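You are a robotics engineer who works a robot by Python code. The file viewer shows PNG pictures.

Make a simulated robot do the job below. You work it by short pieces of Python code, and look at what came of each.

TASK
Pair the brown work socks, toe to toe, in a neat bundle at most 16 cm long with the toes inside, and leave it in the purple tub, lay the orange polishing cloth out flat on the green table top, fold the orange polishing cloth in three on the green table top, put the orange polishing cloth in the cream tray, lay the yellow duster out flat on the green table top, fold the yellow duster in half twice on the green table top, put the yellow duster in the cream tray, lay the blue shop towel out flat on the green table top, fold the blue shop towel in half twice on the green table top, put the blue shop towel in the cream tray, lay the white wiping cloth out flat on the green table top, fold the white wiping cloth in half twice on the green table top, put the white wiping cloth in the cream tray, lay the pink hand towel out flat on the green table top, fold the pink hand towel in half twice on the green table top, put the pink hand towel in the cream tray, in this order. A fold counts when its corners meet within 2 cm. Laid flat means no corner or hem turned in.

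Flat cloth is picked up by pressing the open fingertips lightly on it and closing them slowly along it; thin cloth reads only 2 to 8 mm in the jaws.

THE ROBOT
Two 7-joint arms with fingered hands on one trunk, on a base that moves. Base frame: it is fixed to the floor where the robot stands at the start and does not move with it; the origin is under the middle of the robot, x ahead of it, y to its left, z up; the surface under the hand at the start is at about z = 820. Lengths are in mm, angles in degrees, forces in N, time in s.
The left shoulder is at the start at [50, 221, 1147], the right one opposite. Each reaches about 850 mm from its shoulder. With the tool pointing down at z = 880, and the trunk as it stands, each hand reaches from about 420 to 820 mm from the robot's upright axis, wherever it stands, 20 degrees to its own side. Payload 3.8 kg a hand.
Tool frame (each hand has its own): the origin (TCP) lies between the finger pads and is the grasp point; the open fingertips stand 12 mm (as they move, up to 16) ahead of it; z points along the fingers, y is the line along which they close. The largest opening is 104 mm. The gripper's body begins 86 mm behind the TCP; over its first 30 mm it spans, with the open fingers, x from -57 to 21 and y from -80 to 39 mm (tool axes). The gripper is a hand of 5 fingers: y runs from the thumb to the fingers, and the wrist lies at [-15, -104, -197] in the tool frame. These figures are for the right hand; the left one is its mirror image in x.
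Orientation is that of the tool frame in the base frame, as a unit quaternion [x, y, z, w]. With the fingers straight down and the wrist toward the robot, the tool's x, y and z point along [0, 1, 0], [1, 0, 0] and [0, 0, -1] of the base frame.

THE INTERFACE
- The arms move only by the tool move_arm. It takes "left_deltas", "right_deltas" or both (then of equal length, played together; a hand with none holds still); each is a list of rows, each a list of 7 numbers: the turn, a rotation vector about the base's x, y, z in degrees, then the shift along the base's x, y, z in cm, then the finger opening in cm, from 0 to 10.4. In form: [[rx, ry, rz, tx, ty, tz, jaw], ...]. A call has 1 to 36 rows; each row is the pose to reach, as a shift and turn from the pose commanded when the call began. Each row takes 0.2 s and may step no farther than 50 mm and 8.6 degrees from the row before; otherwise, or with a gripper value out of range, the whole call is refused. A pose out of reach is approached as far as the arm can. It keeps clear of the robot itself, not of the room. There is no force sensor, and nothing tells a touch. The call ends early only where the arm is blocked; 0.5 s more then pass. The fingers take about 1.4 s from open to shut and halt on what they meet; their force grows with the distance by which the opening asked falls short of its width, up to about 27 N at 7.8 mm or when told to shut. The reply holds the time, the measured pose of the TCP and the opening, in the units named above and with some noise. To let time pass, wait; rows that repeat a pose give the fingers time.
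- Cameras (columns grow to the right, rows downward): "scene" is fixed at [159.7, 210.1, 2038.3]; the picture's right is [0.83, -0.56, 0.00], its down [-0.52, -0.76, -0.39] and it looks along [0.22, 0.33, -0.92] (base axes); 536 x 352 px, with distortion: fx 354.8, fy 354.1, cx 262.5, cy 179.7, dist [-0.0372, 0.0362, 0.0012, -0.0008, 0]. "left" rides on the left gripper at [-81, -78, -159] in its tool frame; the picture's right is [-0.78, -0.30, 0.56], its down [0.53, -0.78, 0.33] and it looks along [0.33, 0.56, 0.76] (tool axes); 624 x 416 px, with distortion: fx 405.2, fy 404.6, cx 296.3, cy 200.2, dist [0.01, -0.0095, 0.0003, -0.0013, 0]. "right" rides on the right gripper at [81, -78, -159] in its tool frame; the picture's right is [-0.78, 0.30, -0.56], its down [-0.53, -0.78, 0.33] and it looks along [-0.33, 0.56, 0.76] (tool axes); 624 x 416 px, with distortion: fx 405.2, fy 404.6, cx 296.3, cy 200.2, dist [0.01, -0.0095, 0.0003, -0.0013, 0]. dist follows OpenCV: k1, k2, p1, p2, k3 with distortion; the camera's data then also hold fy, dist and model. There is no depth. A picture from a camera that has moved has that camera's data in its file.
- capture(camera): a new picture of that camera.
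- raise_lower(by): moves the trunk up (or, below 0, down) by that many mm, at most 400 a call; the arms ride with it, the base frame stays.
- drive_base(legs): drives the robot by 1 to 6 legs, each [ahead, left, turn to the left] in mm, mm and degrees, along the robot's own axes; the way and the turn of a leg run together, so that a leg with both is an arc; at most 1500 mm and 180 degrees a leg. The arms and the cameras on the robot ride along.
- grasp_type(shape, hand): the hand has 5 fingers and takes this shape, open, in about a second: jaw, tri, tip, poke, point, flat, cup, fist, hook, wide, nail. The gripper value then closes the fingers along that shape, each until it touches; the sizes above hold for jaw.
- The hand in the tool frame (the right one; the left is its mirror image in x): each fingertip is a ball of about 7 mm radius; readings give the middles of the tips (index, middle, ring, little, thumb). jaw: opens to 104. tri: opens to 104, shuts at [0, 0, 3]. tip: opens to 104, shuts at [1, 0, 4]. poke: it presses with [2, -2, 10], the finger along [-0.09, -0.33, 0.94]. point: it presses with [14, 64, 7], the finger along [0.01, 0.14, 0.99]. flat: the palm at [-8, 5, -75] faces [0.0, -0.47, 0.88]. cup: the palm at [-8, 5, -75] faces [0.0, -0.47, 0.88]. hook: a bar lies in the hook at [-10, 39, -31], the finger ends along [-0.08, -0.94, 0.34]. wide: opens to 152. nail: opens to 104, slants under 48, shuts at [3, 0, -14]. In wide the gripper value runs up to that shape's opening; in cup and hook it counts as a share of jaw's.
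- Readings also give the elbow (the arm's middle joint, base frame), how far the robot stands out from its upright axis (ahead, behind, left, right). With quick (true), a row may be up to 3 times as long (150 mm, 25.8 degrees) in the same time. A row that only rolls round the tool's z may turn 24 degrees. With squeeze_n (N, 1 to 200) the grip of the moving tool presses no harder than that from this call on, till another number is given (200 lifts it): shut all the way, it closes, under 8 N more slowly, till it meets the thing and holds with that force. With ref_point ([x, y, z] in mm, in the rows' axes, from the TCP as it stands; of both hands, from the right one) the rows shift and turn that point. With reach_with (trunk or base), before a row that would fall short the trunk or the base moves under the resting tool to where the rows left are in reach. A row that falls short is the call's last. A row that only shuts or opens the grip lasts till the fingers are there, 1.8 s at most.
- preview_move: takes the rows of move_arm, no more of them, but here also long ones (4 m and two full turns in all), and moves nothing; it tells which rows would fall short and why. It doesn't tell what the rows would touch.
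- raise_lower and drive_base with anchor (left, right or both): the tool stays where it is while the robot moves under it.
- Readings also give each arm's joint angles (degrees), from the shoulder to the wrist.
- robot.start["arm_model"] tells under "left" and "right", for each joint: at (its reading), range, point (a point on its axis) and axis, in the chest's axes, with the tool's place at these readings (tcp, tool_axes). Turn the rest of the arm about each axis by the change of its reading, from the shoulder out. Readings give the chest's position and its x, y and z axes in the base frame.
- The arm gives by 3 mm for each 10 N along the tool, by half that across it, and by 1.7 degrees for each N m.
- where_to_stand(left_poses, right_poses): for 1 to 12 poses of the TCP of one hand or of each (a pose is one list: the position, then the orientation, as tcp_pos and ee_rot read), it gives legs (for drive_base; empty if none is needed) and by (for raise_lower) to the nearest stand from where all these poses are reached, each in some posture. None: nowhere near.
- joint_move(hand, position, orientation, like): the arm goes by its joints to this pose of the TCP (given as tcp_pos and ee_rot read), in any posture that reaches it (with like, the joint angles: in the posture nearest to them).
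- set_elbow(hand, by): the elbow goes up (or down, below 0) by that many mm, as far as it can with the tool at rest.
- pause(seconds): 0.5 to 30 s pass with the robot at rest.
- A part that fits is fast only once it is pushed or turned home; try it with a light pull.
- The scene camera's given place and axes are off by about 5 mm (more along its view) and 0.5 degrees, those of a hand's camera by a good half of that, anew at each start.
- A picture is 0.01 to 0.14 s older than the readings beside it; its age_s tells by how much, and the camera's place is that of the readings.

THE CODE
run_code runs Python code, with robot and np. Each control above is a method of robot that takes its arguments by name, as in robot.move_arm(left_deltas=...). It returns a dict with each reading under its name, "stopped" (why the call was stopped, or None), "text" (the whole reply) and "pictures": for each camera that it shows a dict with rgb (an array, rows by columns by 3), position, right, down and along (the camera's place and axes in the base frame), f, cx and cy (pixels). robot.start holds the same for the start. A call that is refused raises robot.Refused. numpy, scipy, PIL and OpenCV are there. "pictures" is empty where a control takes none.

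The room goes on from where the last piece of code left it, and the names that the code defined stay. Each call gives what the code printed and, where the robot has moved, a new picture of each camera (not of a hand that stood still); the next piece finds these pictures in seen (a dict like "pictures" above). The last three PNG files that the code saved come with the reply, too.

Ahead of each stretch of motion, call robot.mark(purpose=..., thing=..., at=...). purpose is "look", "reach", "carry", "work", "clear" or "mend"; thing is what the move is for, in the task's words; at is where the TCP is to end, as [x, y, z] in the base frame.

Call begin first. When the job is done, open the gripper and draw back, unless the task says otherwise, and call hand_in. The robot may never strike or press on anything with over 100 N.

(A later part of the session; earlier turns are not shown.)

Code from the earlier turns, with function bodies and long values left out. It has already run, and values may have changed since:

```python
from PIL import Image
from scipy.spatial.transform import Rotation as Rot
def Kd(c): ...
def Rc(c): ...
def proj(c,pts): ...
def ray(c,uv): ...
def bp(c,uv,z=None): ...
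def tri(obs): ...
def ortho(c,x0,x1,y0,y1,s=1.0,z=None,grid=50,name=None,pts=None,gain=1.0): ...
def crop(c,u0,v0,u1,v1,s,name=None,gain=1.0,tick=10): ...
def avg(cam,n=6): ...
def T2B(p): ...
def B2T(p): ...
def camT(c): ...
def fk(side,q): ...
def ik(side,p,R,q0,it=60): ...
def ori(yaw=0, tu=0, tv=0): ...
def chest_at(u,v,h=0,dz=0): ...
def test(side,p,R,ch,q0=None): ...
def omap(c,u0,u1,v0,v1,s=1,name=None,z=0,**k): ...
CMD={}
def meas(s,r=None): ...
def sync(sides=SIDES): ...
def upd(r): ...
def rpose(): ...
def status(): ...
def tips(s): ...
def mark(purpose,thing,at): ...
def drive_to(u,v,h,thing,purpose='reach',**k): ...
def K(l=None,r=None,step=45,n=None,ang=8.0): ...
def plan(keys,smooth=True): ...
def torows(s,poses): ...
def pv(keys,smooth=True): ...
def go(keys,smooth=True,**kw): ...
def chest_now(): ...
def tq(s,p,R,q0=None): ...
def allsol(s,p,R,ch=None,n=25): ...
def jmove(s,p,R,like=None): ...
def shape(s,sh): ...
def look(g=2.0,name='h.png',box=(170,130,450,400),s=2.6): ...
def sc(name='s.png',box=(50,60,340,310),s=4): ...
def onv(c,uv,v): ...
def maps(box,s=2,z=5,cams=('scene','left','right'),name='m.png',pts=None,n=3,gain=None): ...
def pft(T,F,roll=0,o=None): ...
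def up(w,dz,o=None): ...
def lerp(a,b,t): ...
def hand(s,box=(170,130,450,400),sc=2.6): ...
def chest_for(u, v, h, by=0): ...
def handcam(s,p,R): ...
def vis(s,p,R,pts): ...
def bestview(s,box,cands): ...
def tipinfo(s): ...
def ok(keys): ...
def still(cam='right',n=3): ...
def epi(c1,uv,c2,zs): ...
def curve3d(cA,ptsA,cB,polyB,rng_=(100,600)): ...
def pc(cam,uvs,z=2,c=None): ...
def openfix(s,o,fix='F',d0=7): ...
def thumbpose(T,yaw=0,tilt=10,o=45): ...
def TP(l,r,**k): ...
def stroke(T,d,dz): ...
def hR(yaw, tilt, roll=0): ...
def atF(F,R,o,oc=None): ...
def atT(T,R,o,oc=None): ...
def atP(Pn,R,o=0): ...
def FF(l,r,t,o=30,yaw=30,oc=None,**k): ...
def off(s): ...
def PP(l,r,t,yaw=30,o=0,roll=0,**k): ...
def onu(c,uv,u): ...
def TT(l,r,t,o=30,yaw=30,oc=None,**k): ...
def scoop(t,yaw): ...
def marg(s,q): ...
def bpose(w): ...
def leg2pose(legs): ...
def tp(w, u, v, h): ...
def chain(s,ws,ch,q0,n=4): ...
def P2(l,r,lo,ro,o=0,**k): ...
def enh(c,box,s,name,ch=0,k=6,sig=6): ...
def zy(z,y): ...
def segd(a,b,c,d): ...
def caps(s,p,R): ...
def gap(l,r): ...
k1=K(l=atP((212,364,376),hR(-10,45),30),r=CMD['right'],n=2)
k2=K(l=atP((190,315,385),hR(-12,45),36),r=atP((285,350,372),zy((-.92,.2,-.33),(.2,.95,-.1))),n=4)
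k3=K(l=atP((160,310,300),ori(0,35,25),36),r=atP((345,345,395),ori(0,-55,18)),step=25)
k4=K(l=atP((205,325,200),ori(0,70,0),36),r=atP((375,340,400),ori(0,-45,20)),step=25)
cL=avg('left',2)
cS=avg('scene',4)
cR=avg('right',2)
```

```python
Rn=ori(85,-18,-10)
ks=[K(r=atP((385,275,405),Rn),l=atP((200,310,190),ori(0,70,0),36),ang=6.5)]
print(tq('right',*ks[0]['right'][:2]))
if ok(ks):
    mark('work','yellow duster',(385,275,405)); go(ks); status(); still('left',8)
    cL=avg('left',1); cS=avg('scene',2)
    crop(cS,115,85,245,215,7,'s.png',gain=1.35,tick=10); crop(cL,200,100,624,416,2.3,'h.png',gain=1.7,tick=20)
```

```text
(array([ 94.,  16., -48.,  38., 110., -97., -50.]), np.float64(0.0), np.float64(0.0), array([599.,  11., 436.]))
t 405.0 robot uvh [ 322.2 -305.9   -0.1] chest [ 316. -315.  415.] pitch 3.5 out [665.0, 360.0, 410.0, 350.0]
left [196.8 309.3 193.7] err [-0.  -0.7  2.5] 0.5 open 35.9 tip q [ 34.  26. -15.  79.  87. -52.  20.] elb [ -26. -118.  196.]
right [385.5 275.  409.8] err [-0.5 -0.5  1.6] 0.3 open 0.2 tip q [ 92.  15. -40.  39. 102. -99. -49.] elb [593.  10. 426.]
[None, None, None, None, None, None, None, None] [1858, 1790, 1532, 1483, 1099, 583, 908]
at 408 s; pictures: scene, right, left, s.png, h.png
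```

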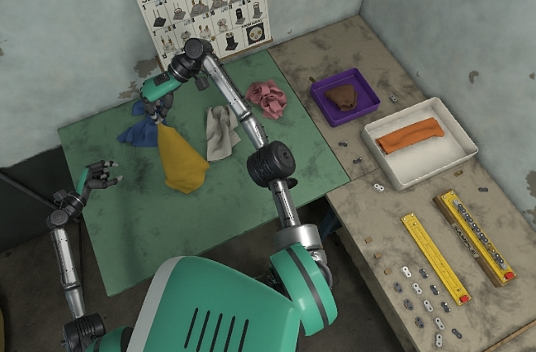

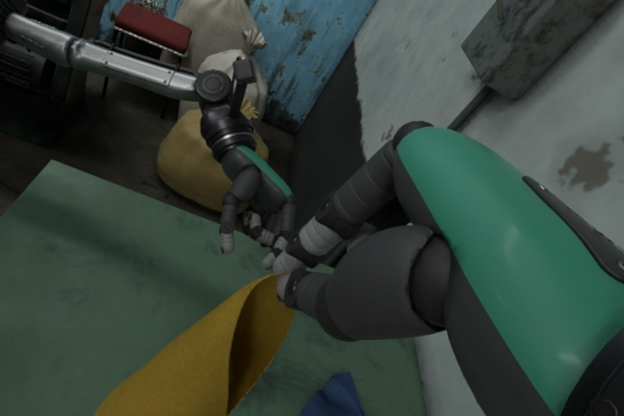

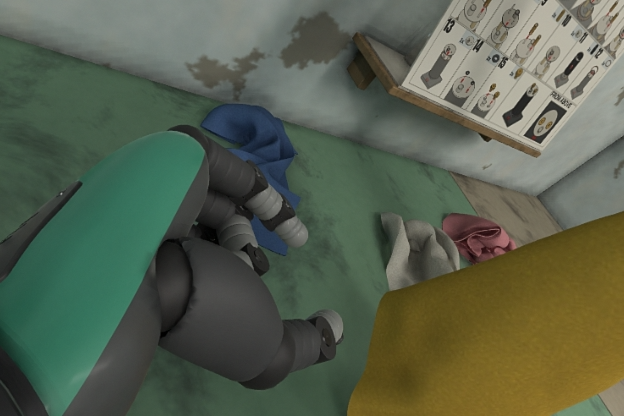

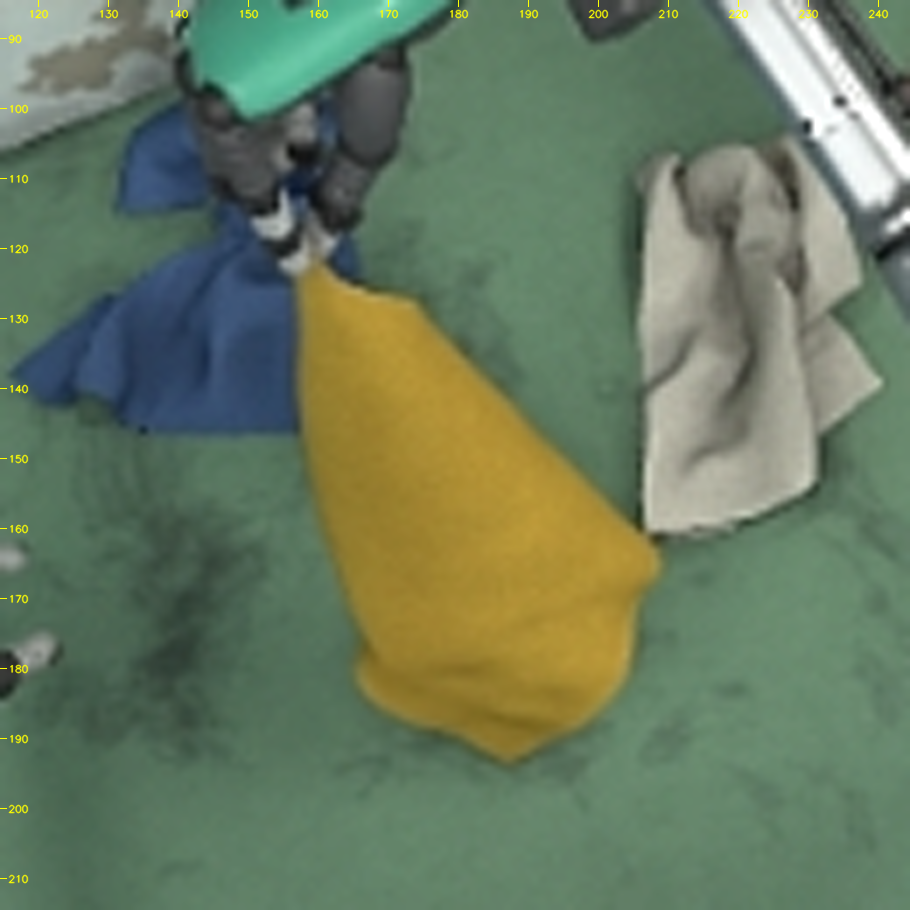

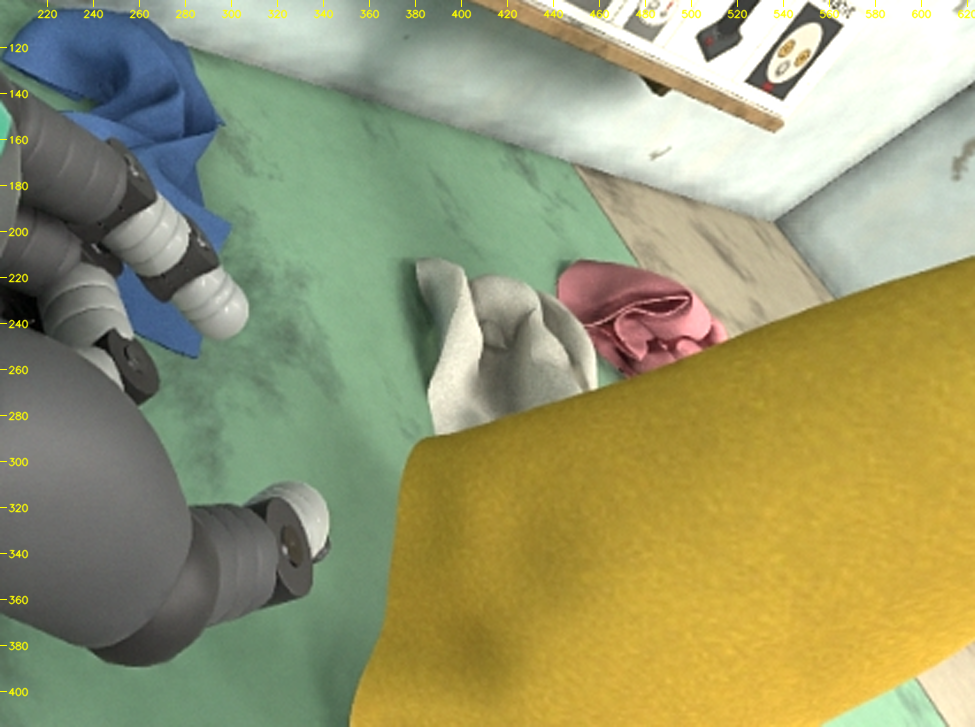

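```python
def Rz(a): return Rot.from_euler('z',a,degrees=True).as_matrix()
ks=[K(r=atP((390,190,425),ori(10,-25,15)),l=atP((240,335,185),Rz(-22)@ori(0,68,0),36),ang=6.5)]
print(tq('right',*ks[0]['right'][:2]),tq('left',*ks[0]['left'][:2]))
pts=[(390,230,130),(350,230,130),(420,230,130),(390,200,30),(390,210,250)]
w=ks[0]['left']; print(vis('left',w[0],w[1],pts),proj(handcam('left',w[0],w[1]),pts).round().tolist(),handcam('left',w[0],w[1])['position'].round())
for P_,yw,t in [((240,335,185),-35,68),((240,320,170),-40,60),((230,300,160),-35,55),((250,300,170),-50,60)]:
    w=atP(P_,Rz(yw)@ori(0,t,0),36); print(P_,yw,vis('left',w[0],w[1],pts),proj(handcam('left',w[0],w[1]),pts).round().tolist(),handcam('left',w[0],w[1])['position'].round(),tq('left',w[0],w[1])[:3])
```

```text
(array([ 84.,  53., -52., 122.,  64., -72.,  64.]), np.float64(0.0), np.float64(0.0), array([756., -80., 400.])) (array([ 62.,  12., -18.,  31.,  94., -75., -11.]), np.float64(0.0), np.float64(0.0), array([ 43., -16., 286.]))
[ True  True  True False False] [[472.0, 362.0], [453.0, 390.0], [483.0, 344.0], [409.0, 435.0], [658.0, 311.0]] [ 99. 308. 321.]
(240, 335, 185) -35 [ True  True  True  True  True] [[448.0, 311.0], [437.0, 342.0], [454.0, 291.0], [395.0, 382.0], [609.0, 248.0]] [ 97. 340. 321.] (array([ 78.,   6., -19.,   3.,  92., -88., -29.]), np.float64(43.0), np.float64(3.4))
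(240, 320, 170) -40 [ True  True  True  True False] [[462.0, 256.0], [452.0, 289.0], [468.0, 236.0], [418.0, 333.0], [626.0, 168.0]] [113. 325. 321.] (array([ 91.,  -1., -26.,   3.,  92., -88., -46.]), np.float64(149.0), np.float64(28.2))
(230, 300, 160) -35 [ True  True  True  True False] [[479.0, 231.0], [464.0, 261.0], [489.0, 211.0], [438.0, 314.0], [652.0, 126.0]] [114. 286. 320.] (array([ 64.,  15., -28.,  33.,  94., -81., -20.]), np.float64(0.0), np.float64(0.0))
(250, 300, 170) -50 [ True  True  True  True  True] [[415.0, 221.0], [409.0, 255.0], [419.0, 199.0], [381.0, 298.0], [560.0, 120.0]] [126. 327. 321.] (array([ 95.,  -7., -35.,   3.,  97., -97., -55.]), np.float64(180.2), np.float64(38.9))
at 408 s; pictures: none, as the robot has not moved
```

```python
ks=[K(r=atP((385,160,425),ori(10,-25,15)),l=atP((235,285,170),Rz(-30)@ori(0,65,0),36),ang=6.0)]
if ok(ks):
    mark('reach','yellow duster',(235,285,170)); go(ks); status(); still('left',8)
    cL=avg('left',1); cS=avg('scene',2)
    crop(cS,135,105,265,235,7,'s.png',gain=1.35,tick=10); crop(cL,260,100,624,416,2.8,'h.png',gain=1.7,tick=20)
```

```text
t 412.0 robot uvh [ 322.2 -305.9   -0.1] chest [ 317. -315.  414.] pitch 3.6 out [670.0, 360.0, 360.0, 509.0]
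left [233.9 285.7 173.9] err [ 1.5 -0.8  2.5] 0.4 open 35.9 tip q [ 54.  17. -21.  46.  96. -80.  -8.] elb [ 20. -36. 252.]
right [386.  158.9 430.5] err [-0.4 -0.2  2.5] 0.3 open 0.2 tip q [ 78.  50. -43. 127.  62. -79.  66.] elb [748. -72. 379.]
[None, None, None, None, None, None, None, None] [2540, 7423, 141674, 2199, 2325, 6511, 808]
at 415 s; pictures: scene, right, left, s.png, h.png
```

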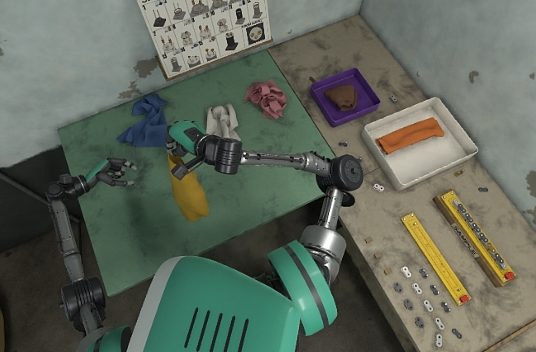

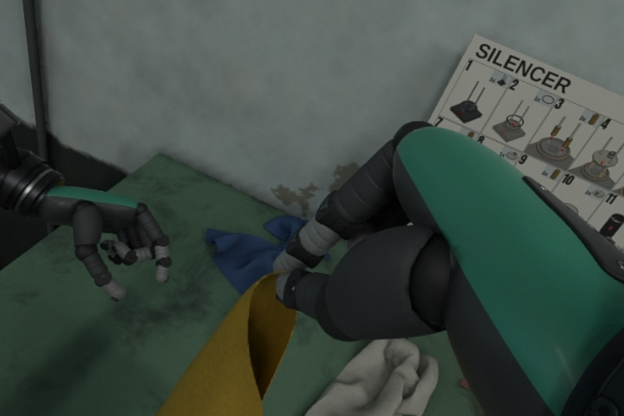

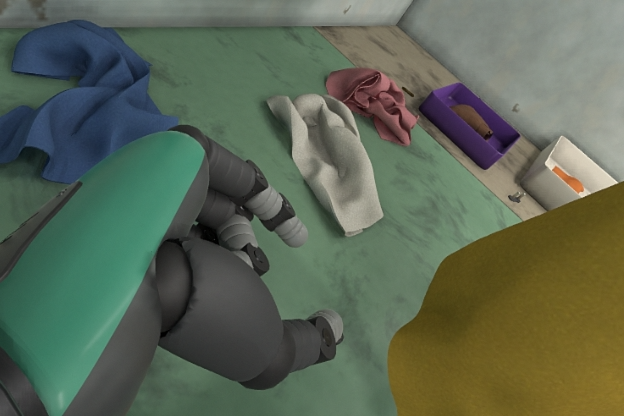

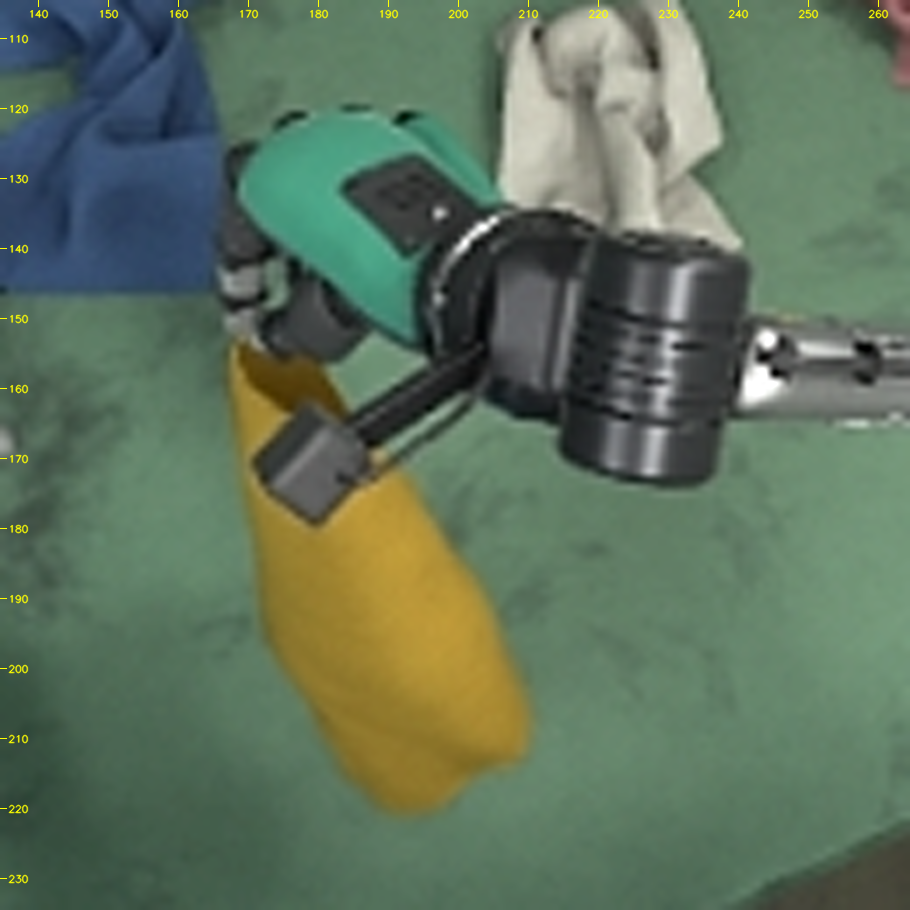

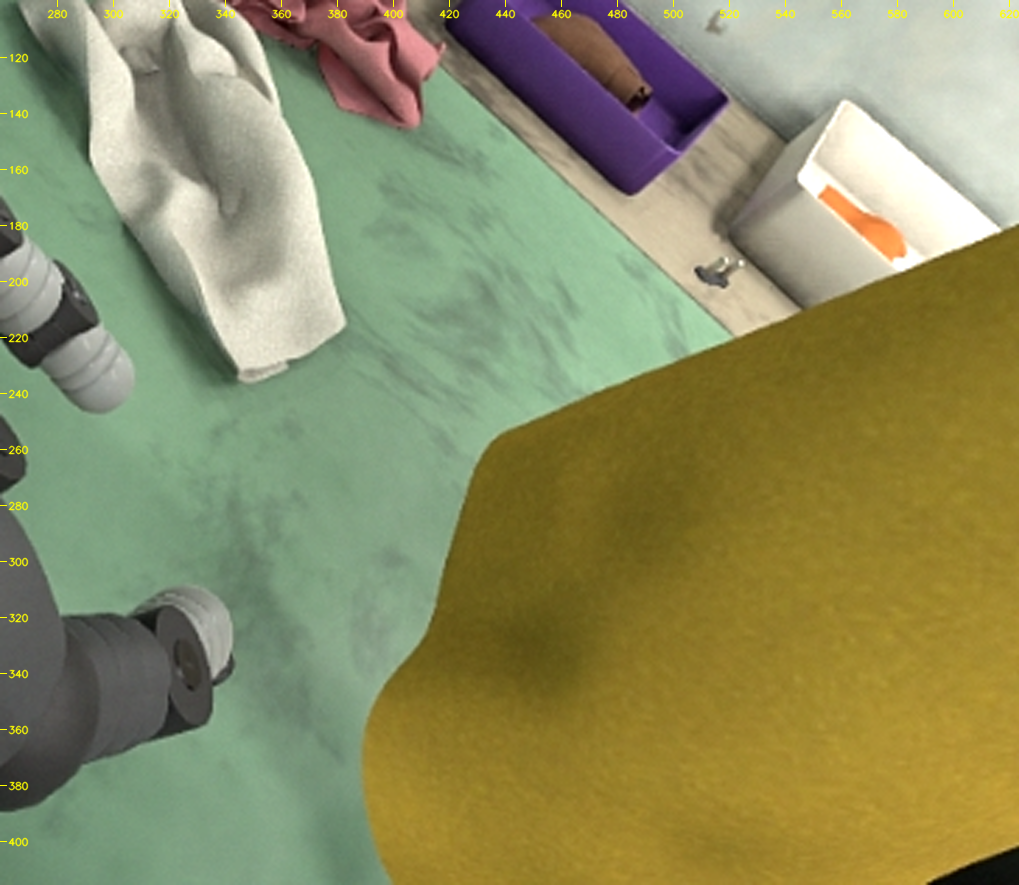

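```python
Rn=ori(108,-6,-16)
ks=[K(r=atP((385,160,425),Rn),ang=6.5)]
print(tq('right',*ks[0]['right'][:2]))
if ok(ks):
    mark('work','yellow duster',(385,160,425)); go(ks); status(); still('left',8)
    cL=avg('left',1); cS=avg('scene',2)
    crop(cS,135,105,265,235,7,'s.png',gain=1.35,tick=10); crop(cL,260,100,624,416,2.8,'h.png',gain=1.7,tick=20)
```

```text
(array([  97.,   25.,  -60.,   61.,  128., -107.,  -48.]), np.float64(0.0), np.float64(0.0), array([636.,   0., 443.]))
t 419.5 robot uvh [ 322.2 -305.9   -0.1] chest [ 318. -314.  416.] pitch 3.5 out [670.0, 360.0, 359.0, 386.0]
left [231.9 286.  173.1] err [-0.4 -0.6  1.7] 0.4 open 35.9 tip q [ 54.  17. -21.  46.  96. -80.  -9.] elb [ 22. -39. 259.]
right [384.8 160.3 432.3] err [-0.5 -0.7  4.1] 0.3 open 0.2 tip q [  92.   21.  -48.   61.  120. -111.  -45.] elb [626.   7. 424.]
[None, None, None, None, None, None, None, None] [4149, 6513, 6349, 1674, 1462, 2769, 2751]
at 422 s; pictures: scene, right, s.png, h.png
```

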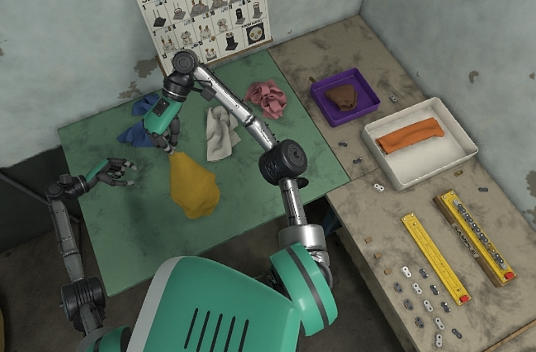

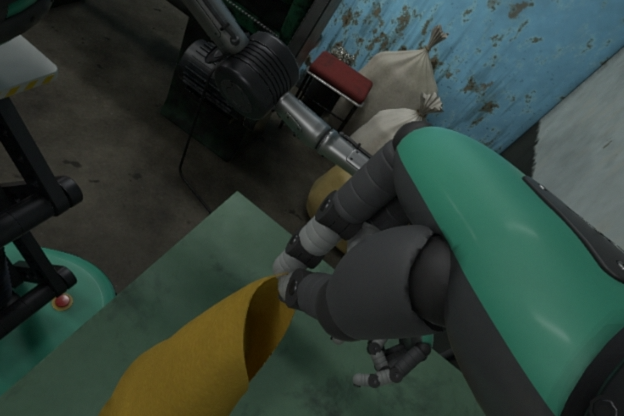

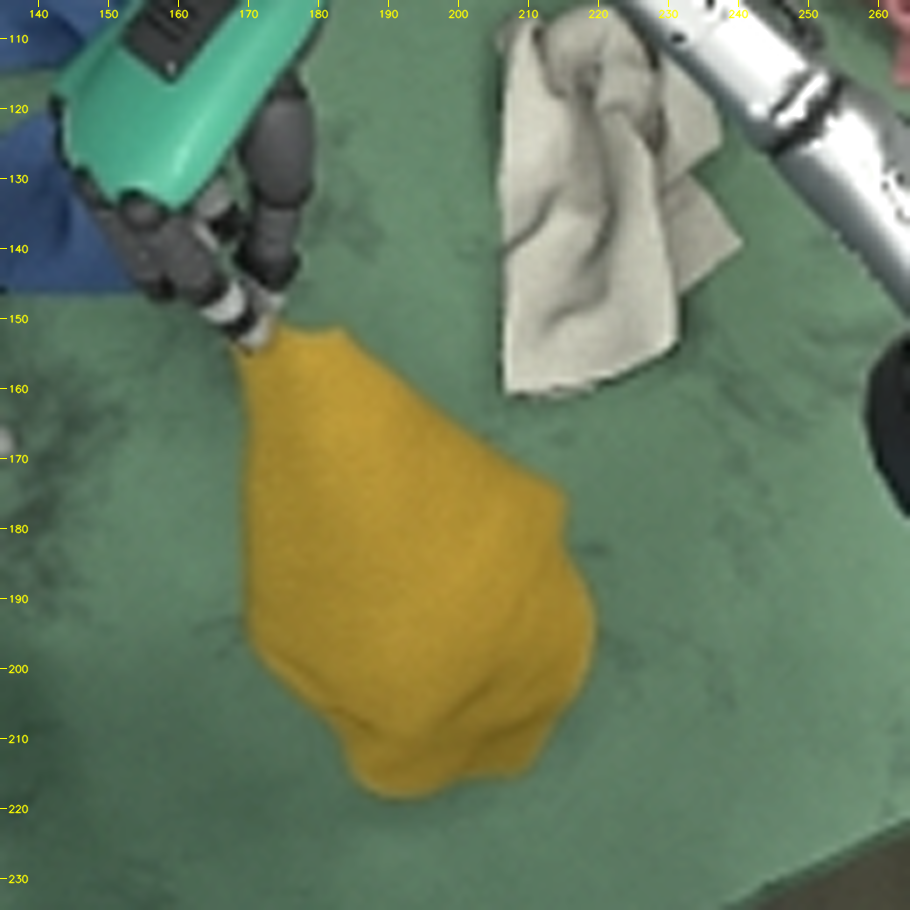

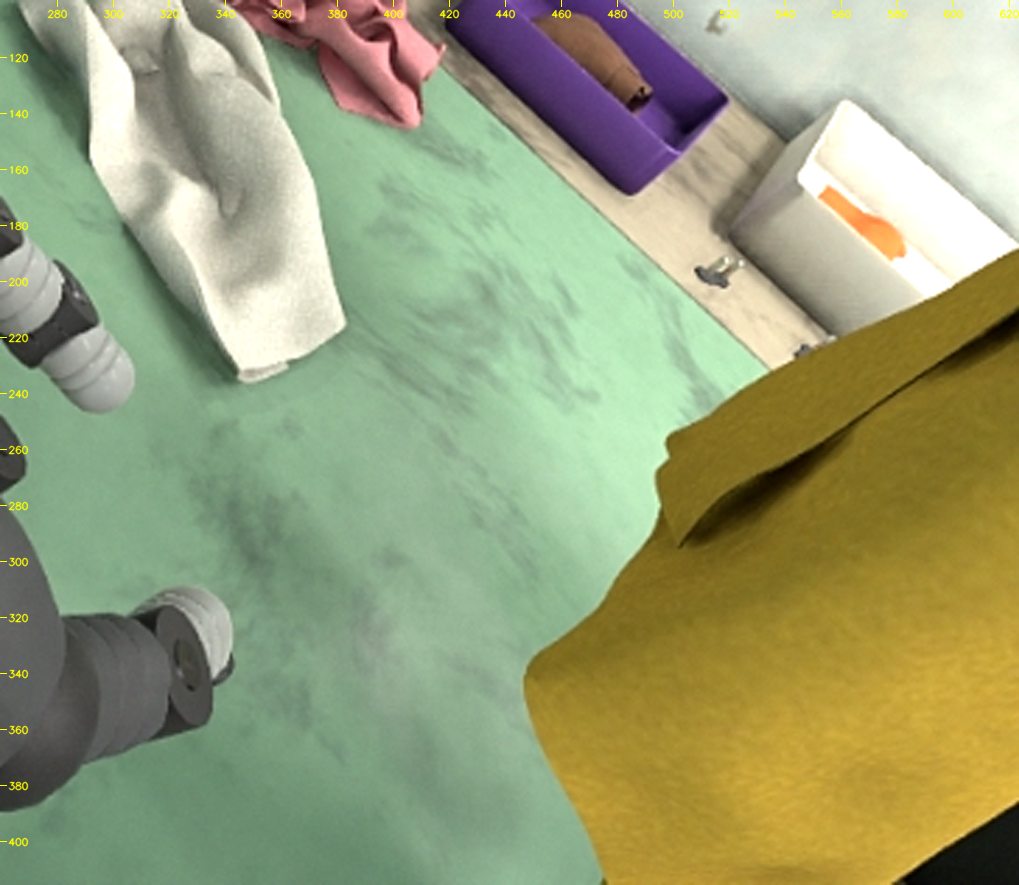

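```python
still('left',5)
cL1=avg('left',2); crop(cL1,440,190,624,350,5,'h.png',gain=2.2,tick=20)
pr=meas('right')[0]
for z in [130,140,150,160,170,180]:
    p=bp(camT(cL1),[(502,294)],z)[0]; print(p.round(),round(np.linalg.norm(p-pr)))
```

```text
[None, None, None, None, None] [161, 0, 5048, 0]
[429. 170. 130.] 306
[411. 176. 140.] 294
[393. 182. 150.] 283
[375. 187. 160.] 274
[357. 193. 170.] 266
[339. 199. 180.] 259
at 422 s; pictures: h.png
```

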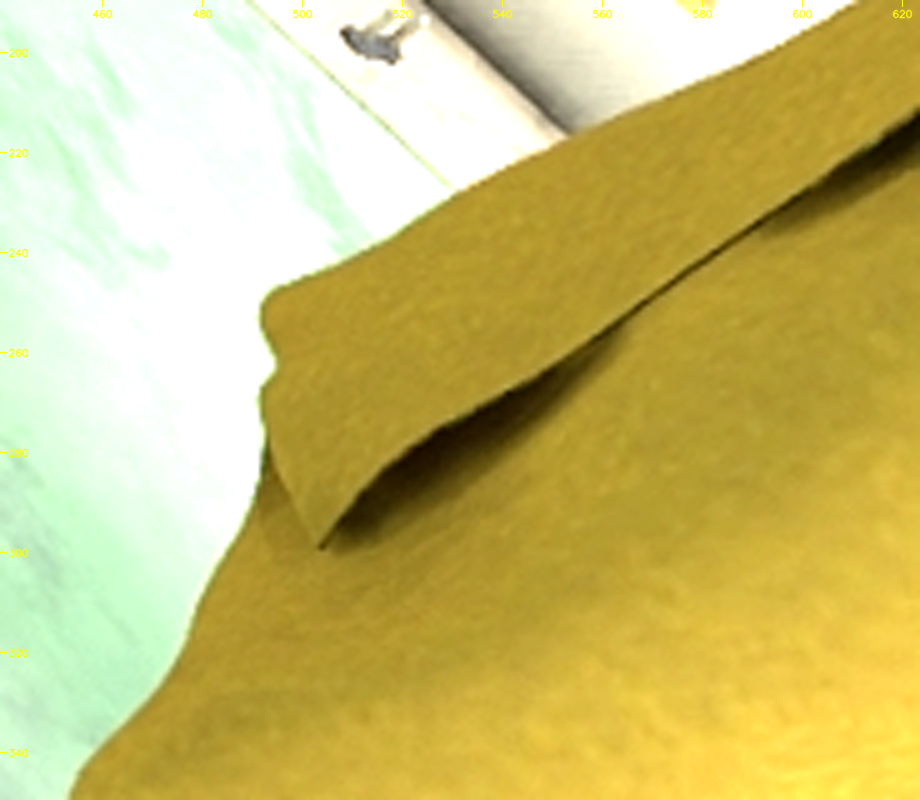

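```python
RB=Rz(-24)@ori(0,76,0)
ks=[K(l=atP((318,222,172),RB,28),step=16)]
if ok(ks):
    mark('reach','yellow duster',(385,187,170)); go(ks,squeeze_n=8); tipinfo('left'); still('left',5)
    cL2=avg('left',2); crop(cL2,260,150,560,400,3.6,'h.png',gain=2.0,tick=20)
```

```text
left open 28.3 err [-0.5 -1.2  2.2] tool [[-0.7, 21.6, 3.4], [0.3, -21.4, 3.0]] F,T [[326.6, 240.4, 174.7], [308.3, 201.5, 174.1]]
[None, None, None, None, None] [4703, 2355, 118, 99]
at 425 s; pictures: scene, left, h.png
```

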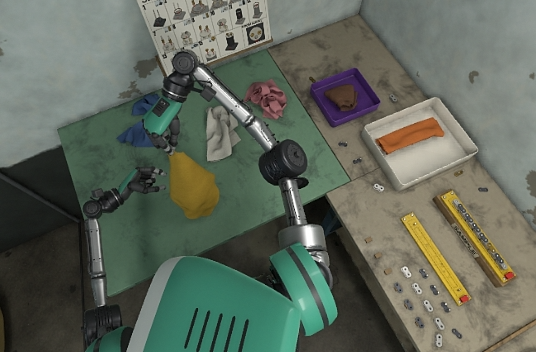

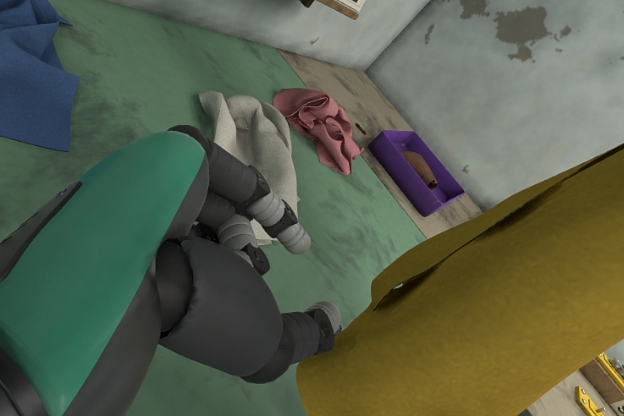

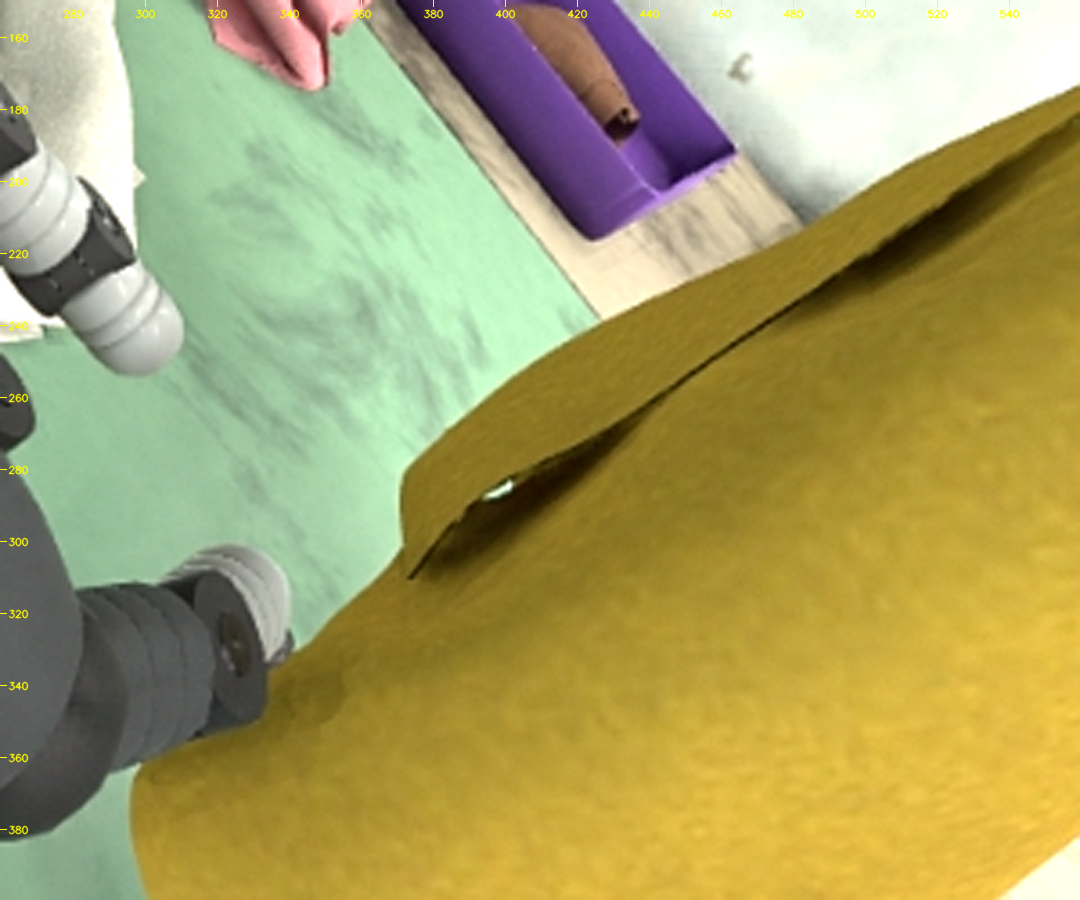

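```python
still('left',4); cL2=avg('left',2); crop(cL2,350,240,460,340,9,'h.png',gain=2.6,tick=10)
A1,A2=camT(cL1),camT(cL2)
for n,a,b in [('corner',(503.5,299),(373.5,310)),('corner',(502,294),(373.5,310)),('contact',(568,252),(443,262)),('arch',(521,278),(393,288)),('fold',(493,249),(372,282))]:
    print(n,tri([(A1,a),(A2,b)]))
print(A1['position'],A2['position'])
```

```text
[None, None, None, None] [0, 140, 0]
corner (array([368.5940307 , 185.94747093, 161.3346985 ]), [0.4, 0.4])
corner (array([379.54337155, 185.27219475, 155.84880866]), [1.6, 1.6])
contact (array([380.19037286, 186.5368107 , 209.9302502 ]), [1.9, 1.9])
arch (array([373.35470291, 190.03615359, 178.59068887]), [1.2, 1.2])
fold (array([423.22742354, 201.07034649, 148.39303655]), [8.6, 8.6])
[ 98.01905054 274.56034989 314.3       ] [159.74449555 206.85636597 292.5       ]
at 425 s; pictures: h.png
```

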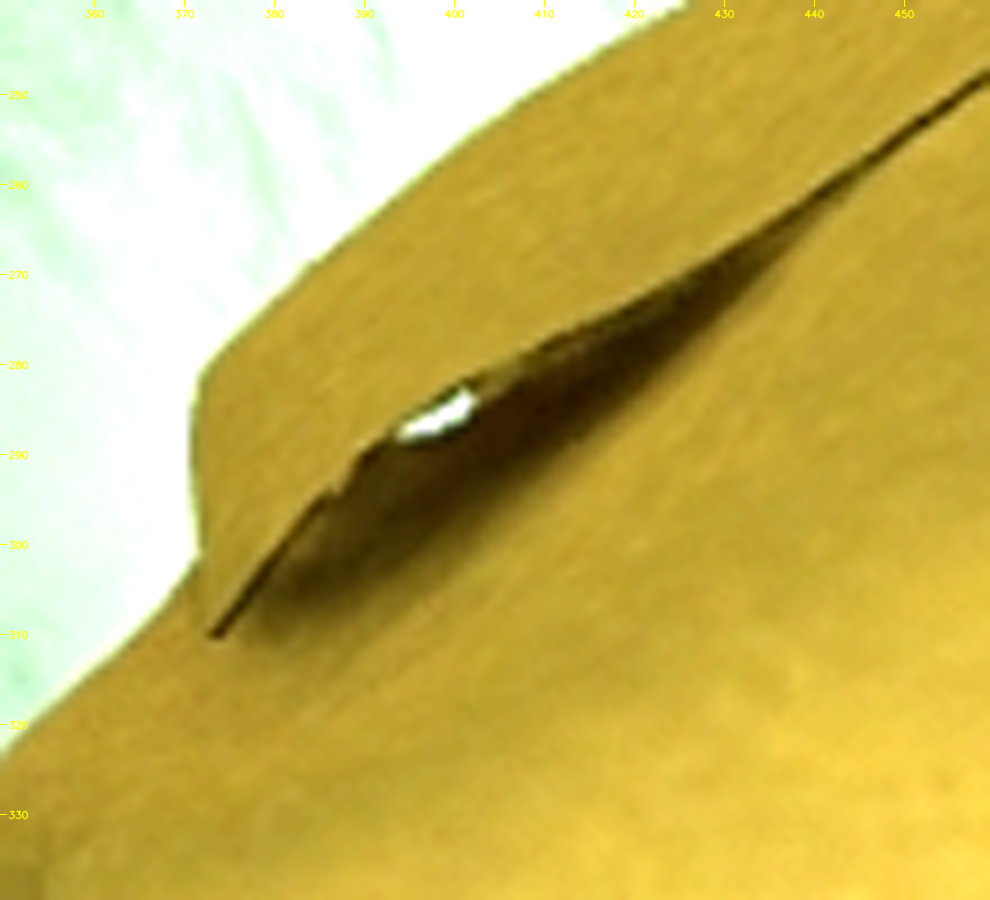

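```python
RB=Rz(-20)@ori(0,78,0)
go([K(l=atT((348,184,175),RB,28),step=12),K(l=atT((366,180,175),RB,28),step=6),K(l=atT((386,179,175),RB,28),step=6)]); tipinfo('left')
cL3=avg('left',1); crop(cL3,220,180,460,400,4.2,'h.png',gain=2.2,tick=20);
```

```text
left open 27.7 err [0.3 0.3 2.9] tool [[-0.7, 21.6, 3.4], [0.3, -21.4, 3.0]] F,T [[401.6, 219.0, 178.3], [386.2, 178.9, 177.7]]
at 428 s; pictures: scene, left, h.png
```

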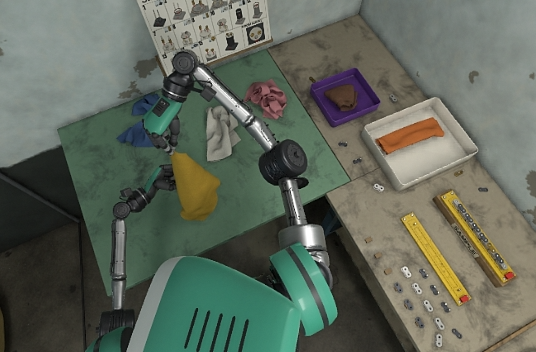

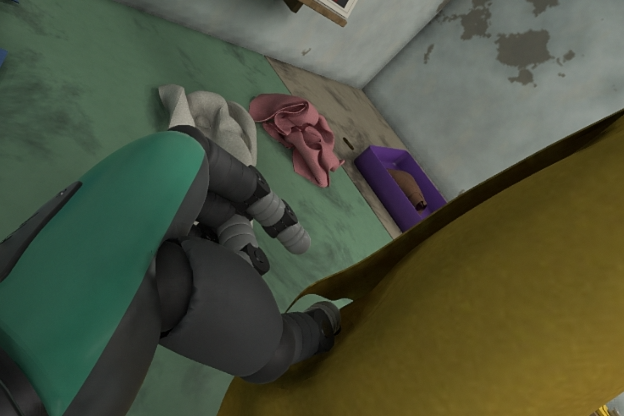

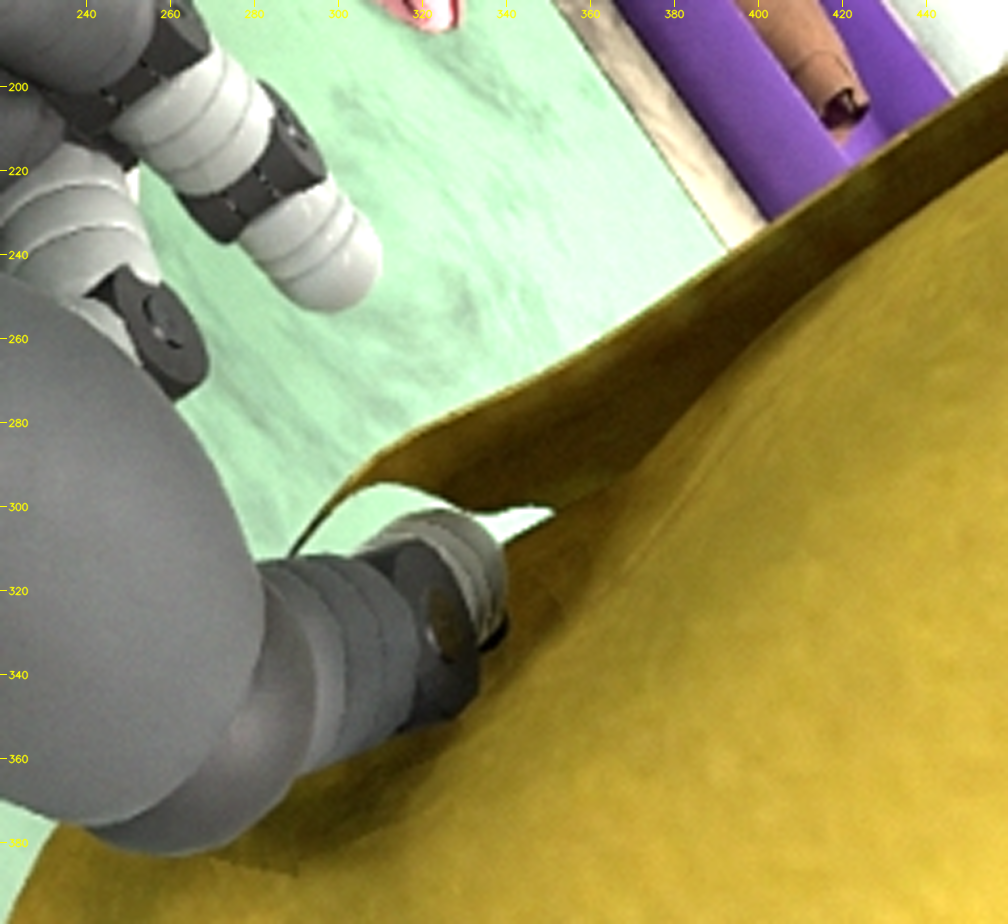

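```python
cL3=avg('left',2); crop(cL3,250,240,400,350,7,'h.png',gain=2.6,tick=10)
A3=camT(cL3)
for uv in [(290,311),(310,287),(340,272)]:
    print(uv,[bp(A3,[uv],z)[0].round().tolist() for z in (160,168,176,184,192)])
print(proj(A3,[(371,186,160),(374,190,178),(380,187,210),(386,179,178),(392,193,178)]).round())
cS=avg('scene',2); crop(cS,135,135,235,235,8,'s.png',gain=1.35,tick=10);
```

```text
(290, 311) [[390.0, 190.0, 160.0], [381.0, 189.0, 168.0], [371.0, 188.0, 176.0], [362.0, 187.0, 184.0], [352.0, 186.0, 192.0]]
(310, 287) [[415.0, 196.0, 160.0], [404.0, 195.0, 168.0], [393.0, 194.0, 176.0], [382.0, 193.0, 184.0], [371.0, 191.0, 192.0]]
(340, 272) [[450.0, 197.0, 160.0], [437.0, 196.0, 168.0], [423.0, 194.0, 176.0], [410.0, 193.0, 184.0], [397.0, 192.0, 192.0]]
[[269. 332.]
 [294. 303.]
 [357. 269.]
 [322. 317.]
 [313. 287.]]
at 429 s; pictures: h.png, s.png
```

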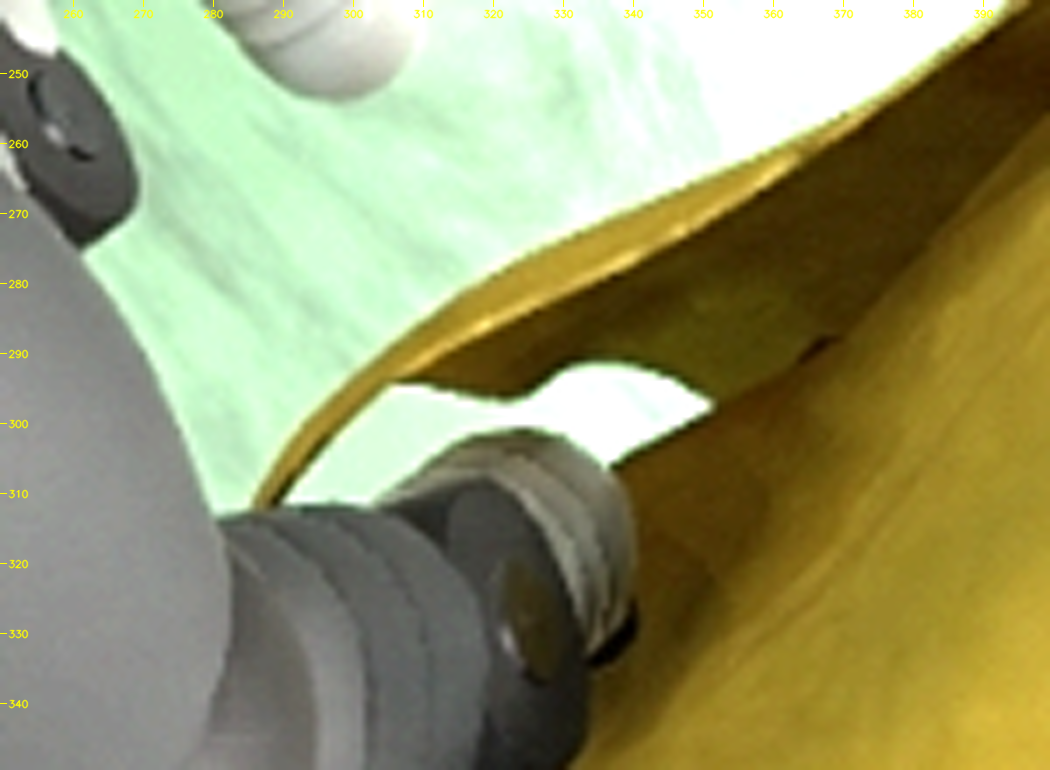

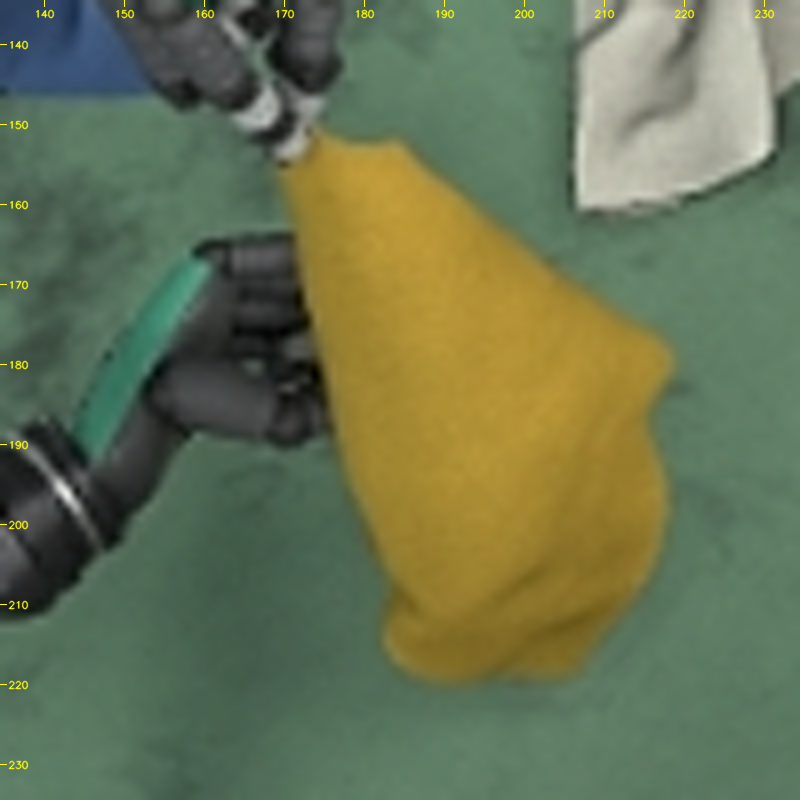

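```python
w=atP((393,194,173),RB,0); go([K(l=w,n=3),K(l=w,n=2)],squeeze_n=8); tipinfo('left')
k=K(l=atP((372,222,180),Rz(-20)@ori(0,74,0)),n=4); mark('carry','yellow duster',(372,222,180)); go([k]); tipinfo('left')
cL3=avg('left',1); crop(cL3,220,180,460,400,4.2,'h.png',gain=2.2,tick=20);
```

```text
left open 0.0 err [ 0.8 -0.8  1.1] tool [[-1.9, 6.2, 4.8], [0.3, -7.6, 4.3]] F,T [[397.6, 198.5, 175.6], [392.0, 185.8, 173.6]]
left open 0.0 err [-1.9  1.2  3. ] tool [[-2.3, 3.9, 4.3], [-0.1, -8.4, 4.4]] F,T [[372.8, 226.3, 184.9], [368.1, 215.0, 182.8]]
at 433 s; pictures: scene, left, h.png
```

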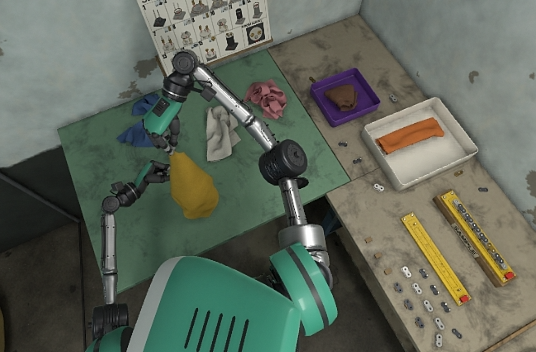

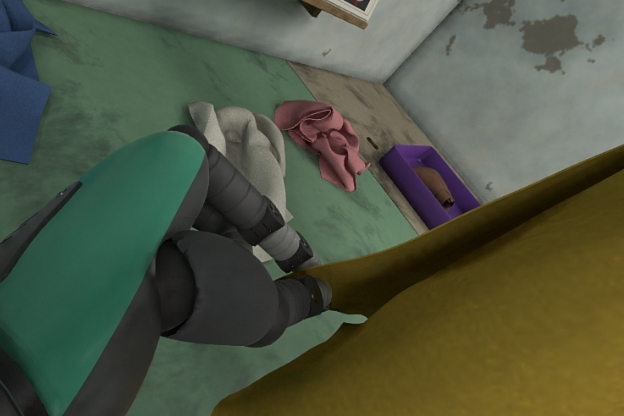

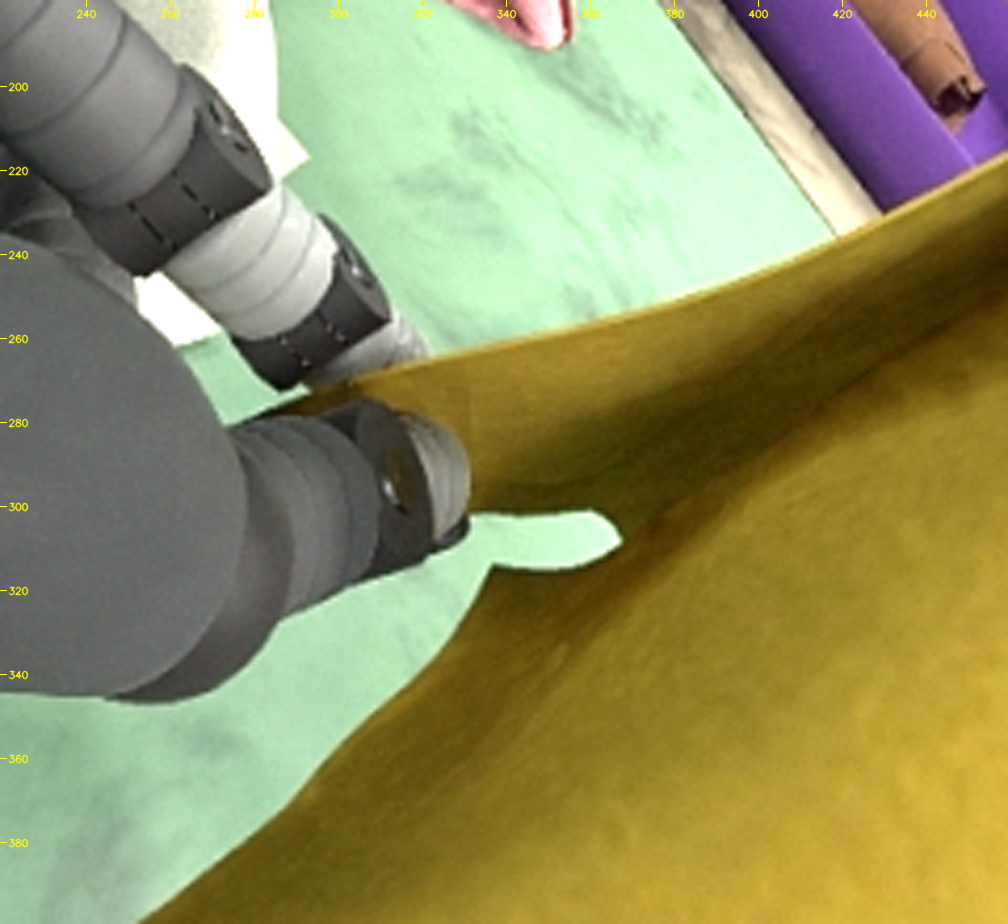

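```python
ks=[K(l=atP((300,265,205),Rz(-15)@ori(0,70,0)),r=atP((400,185,410),ori(100,-10,-8)),step=22),
    K(l=atP((222,305,275),Rz(-5)@ori(0,60,-5)),r=atP((425,250,375),ori(65,-18,15)),step=22),
    K(l=atP((190,330,335),ori(0,48,-10)),r=atP((440,325,340),hR(25,50)),step=22)]
o=plan(ks); print([round(np.linalg.norm(a[0]-b[0])) for a,b in zip(o['left'],o['right'])])
if ok(ks):
    mark('work','yellow duster',(440,325,340)); go(ks); status(); still('left',6)
    cL=avg('left',1); cR=avg('right',1); cS=avg('scene',2)
    crop(cS,65,85,225,215,6,'s.png',gain=1.35,tick=10)
    Image.fromarray(np.hstack([crop(cL,224,116,624,416,2,gain=1.7,tick=0),crop(cR,0,116,400,416,2,gain=2.1,tick=0)])).save('h.png')
```

```text
[252, 250, 247, 245, 242, 240, 237, 236, 237, 237, 239, 241, 244, 248, 251, 254]
t 440.9 robot uvh [ 322.2 -305.9   -0.1] chest [ 318. -315.  417.] pitch 3.4 out [689.0, 360.0, 418.0, 496.0]
left [188.5 330.7 339.1] err [1.  0.2 1.9] 0.4 open 0.0 tip q [ 67.  28. -27.  70.  74. -79.  37.] elb [-32. -28. 320.]
right [440.8 322.5 345.3] err [-0.3 -0.1  3.1] 0.2 open 0.2 tip q [ 45.  45. -34. 110.  29. -32.  31.] elb [ 734. -112.  265.]
[None, None, None, None, None, None] [9115, 4778, 3692, 1498, 11880]
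at 443 s; pictures: scene, right, left, s.png, h.png
```

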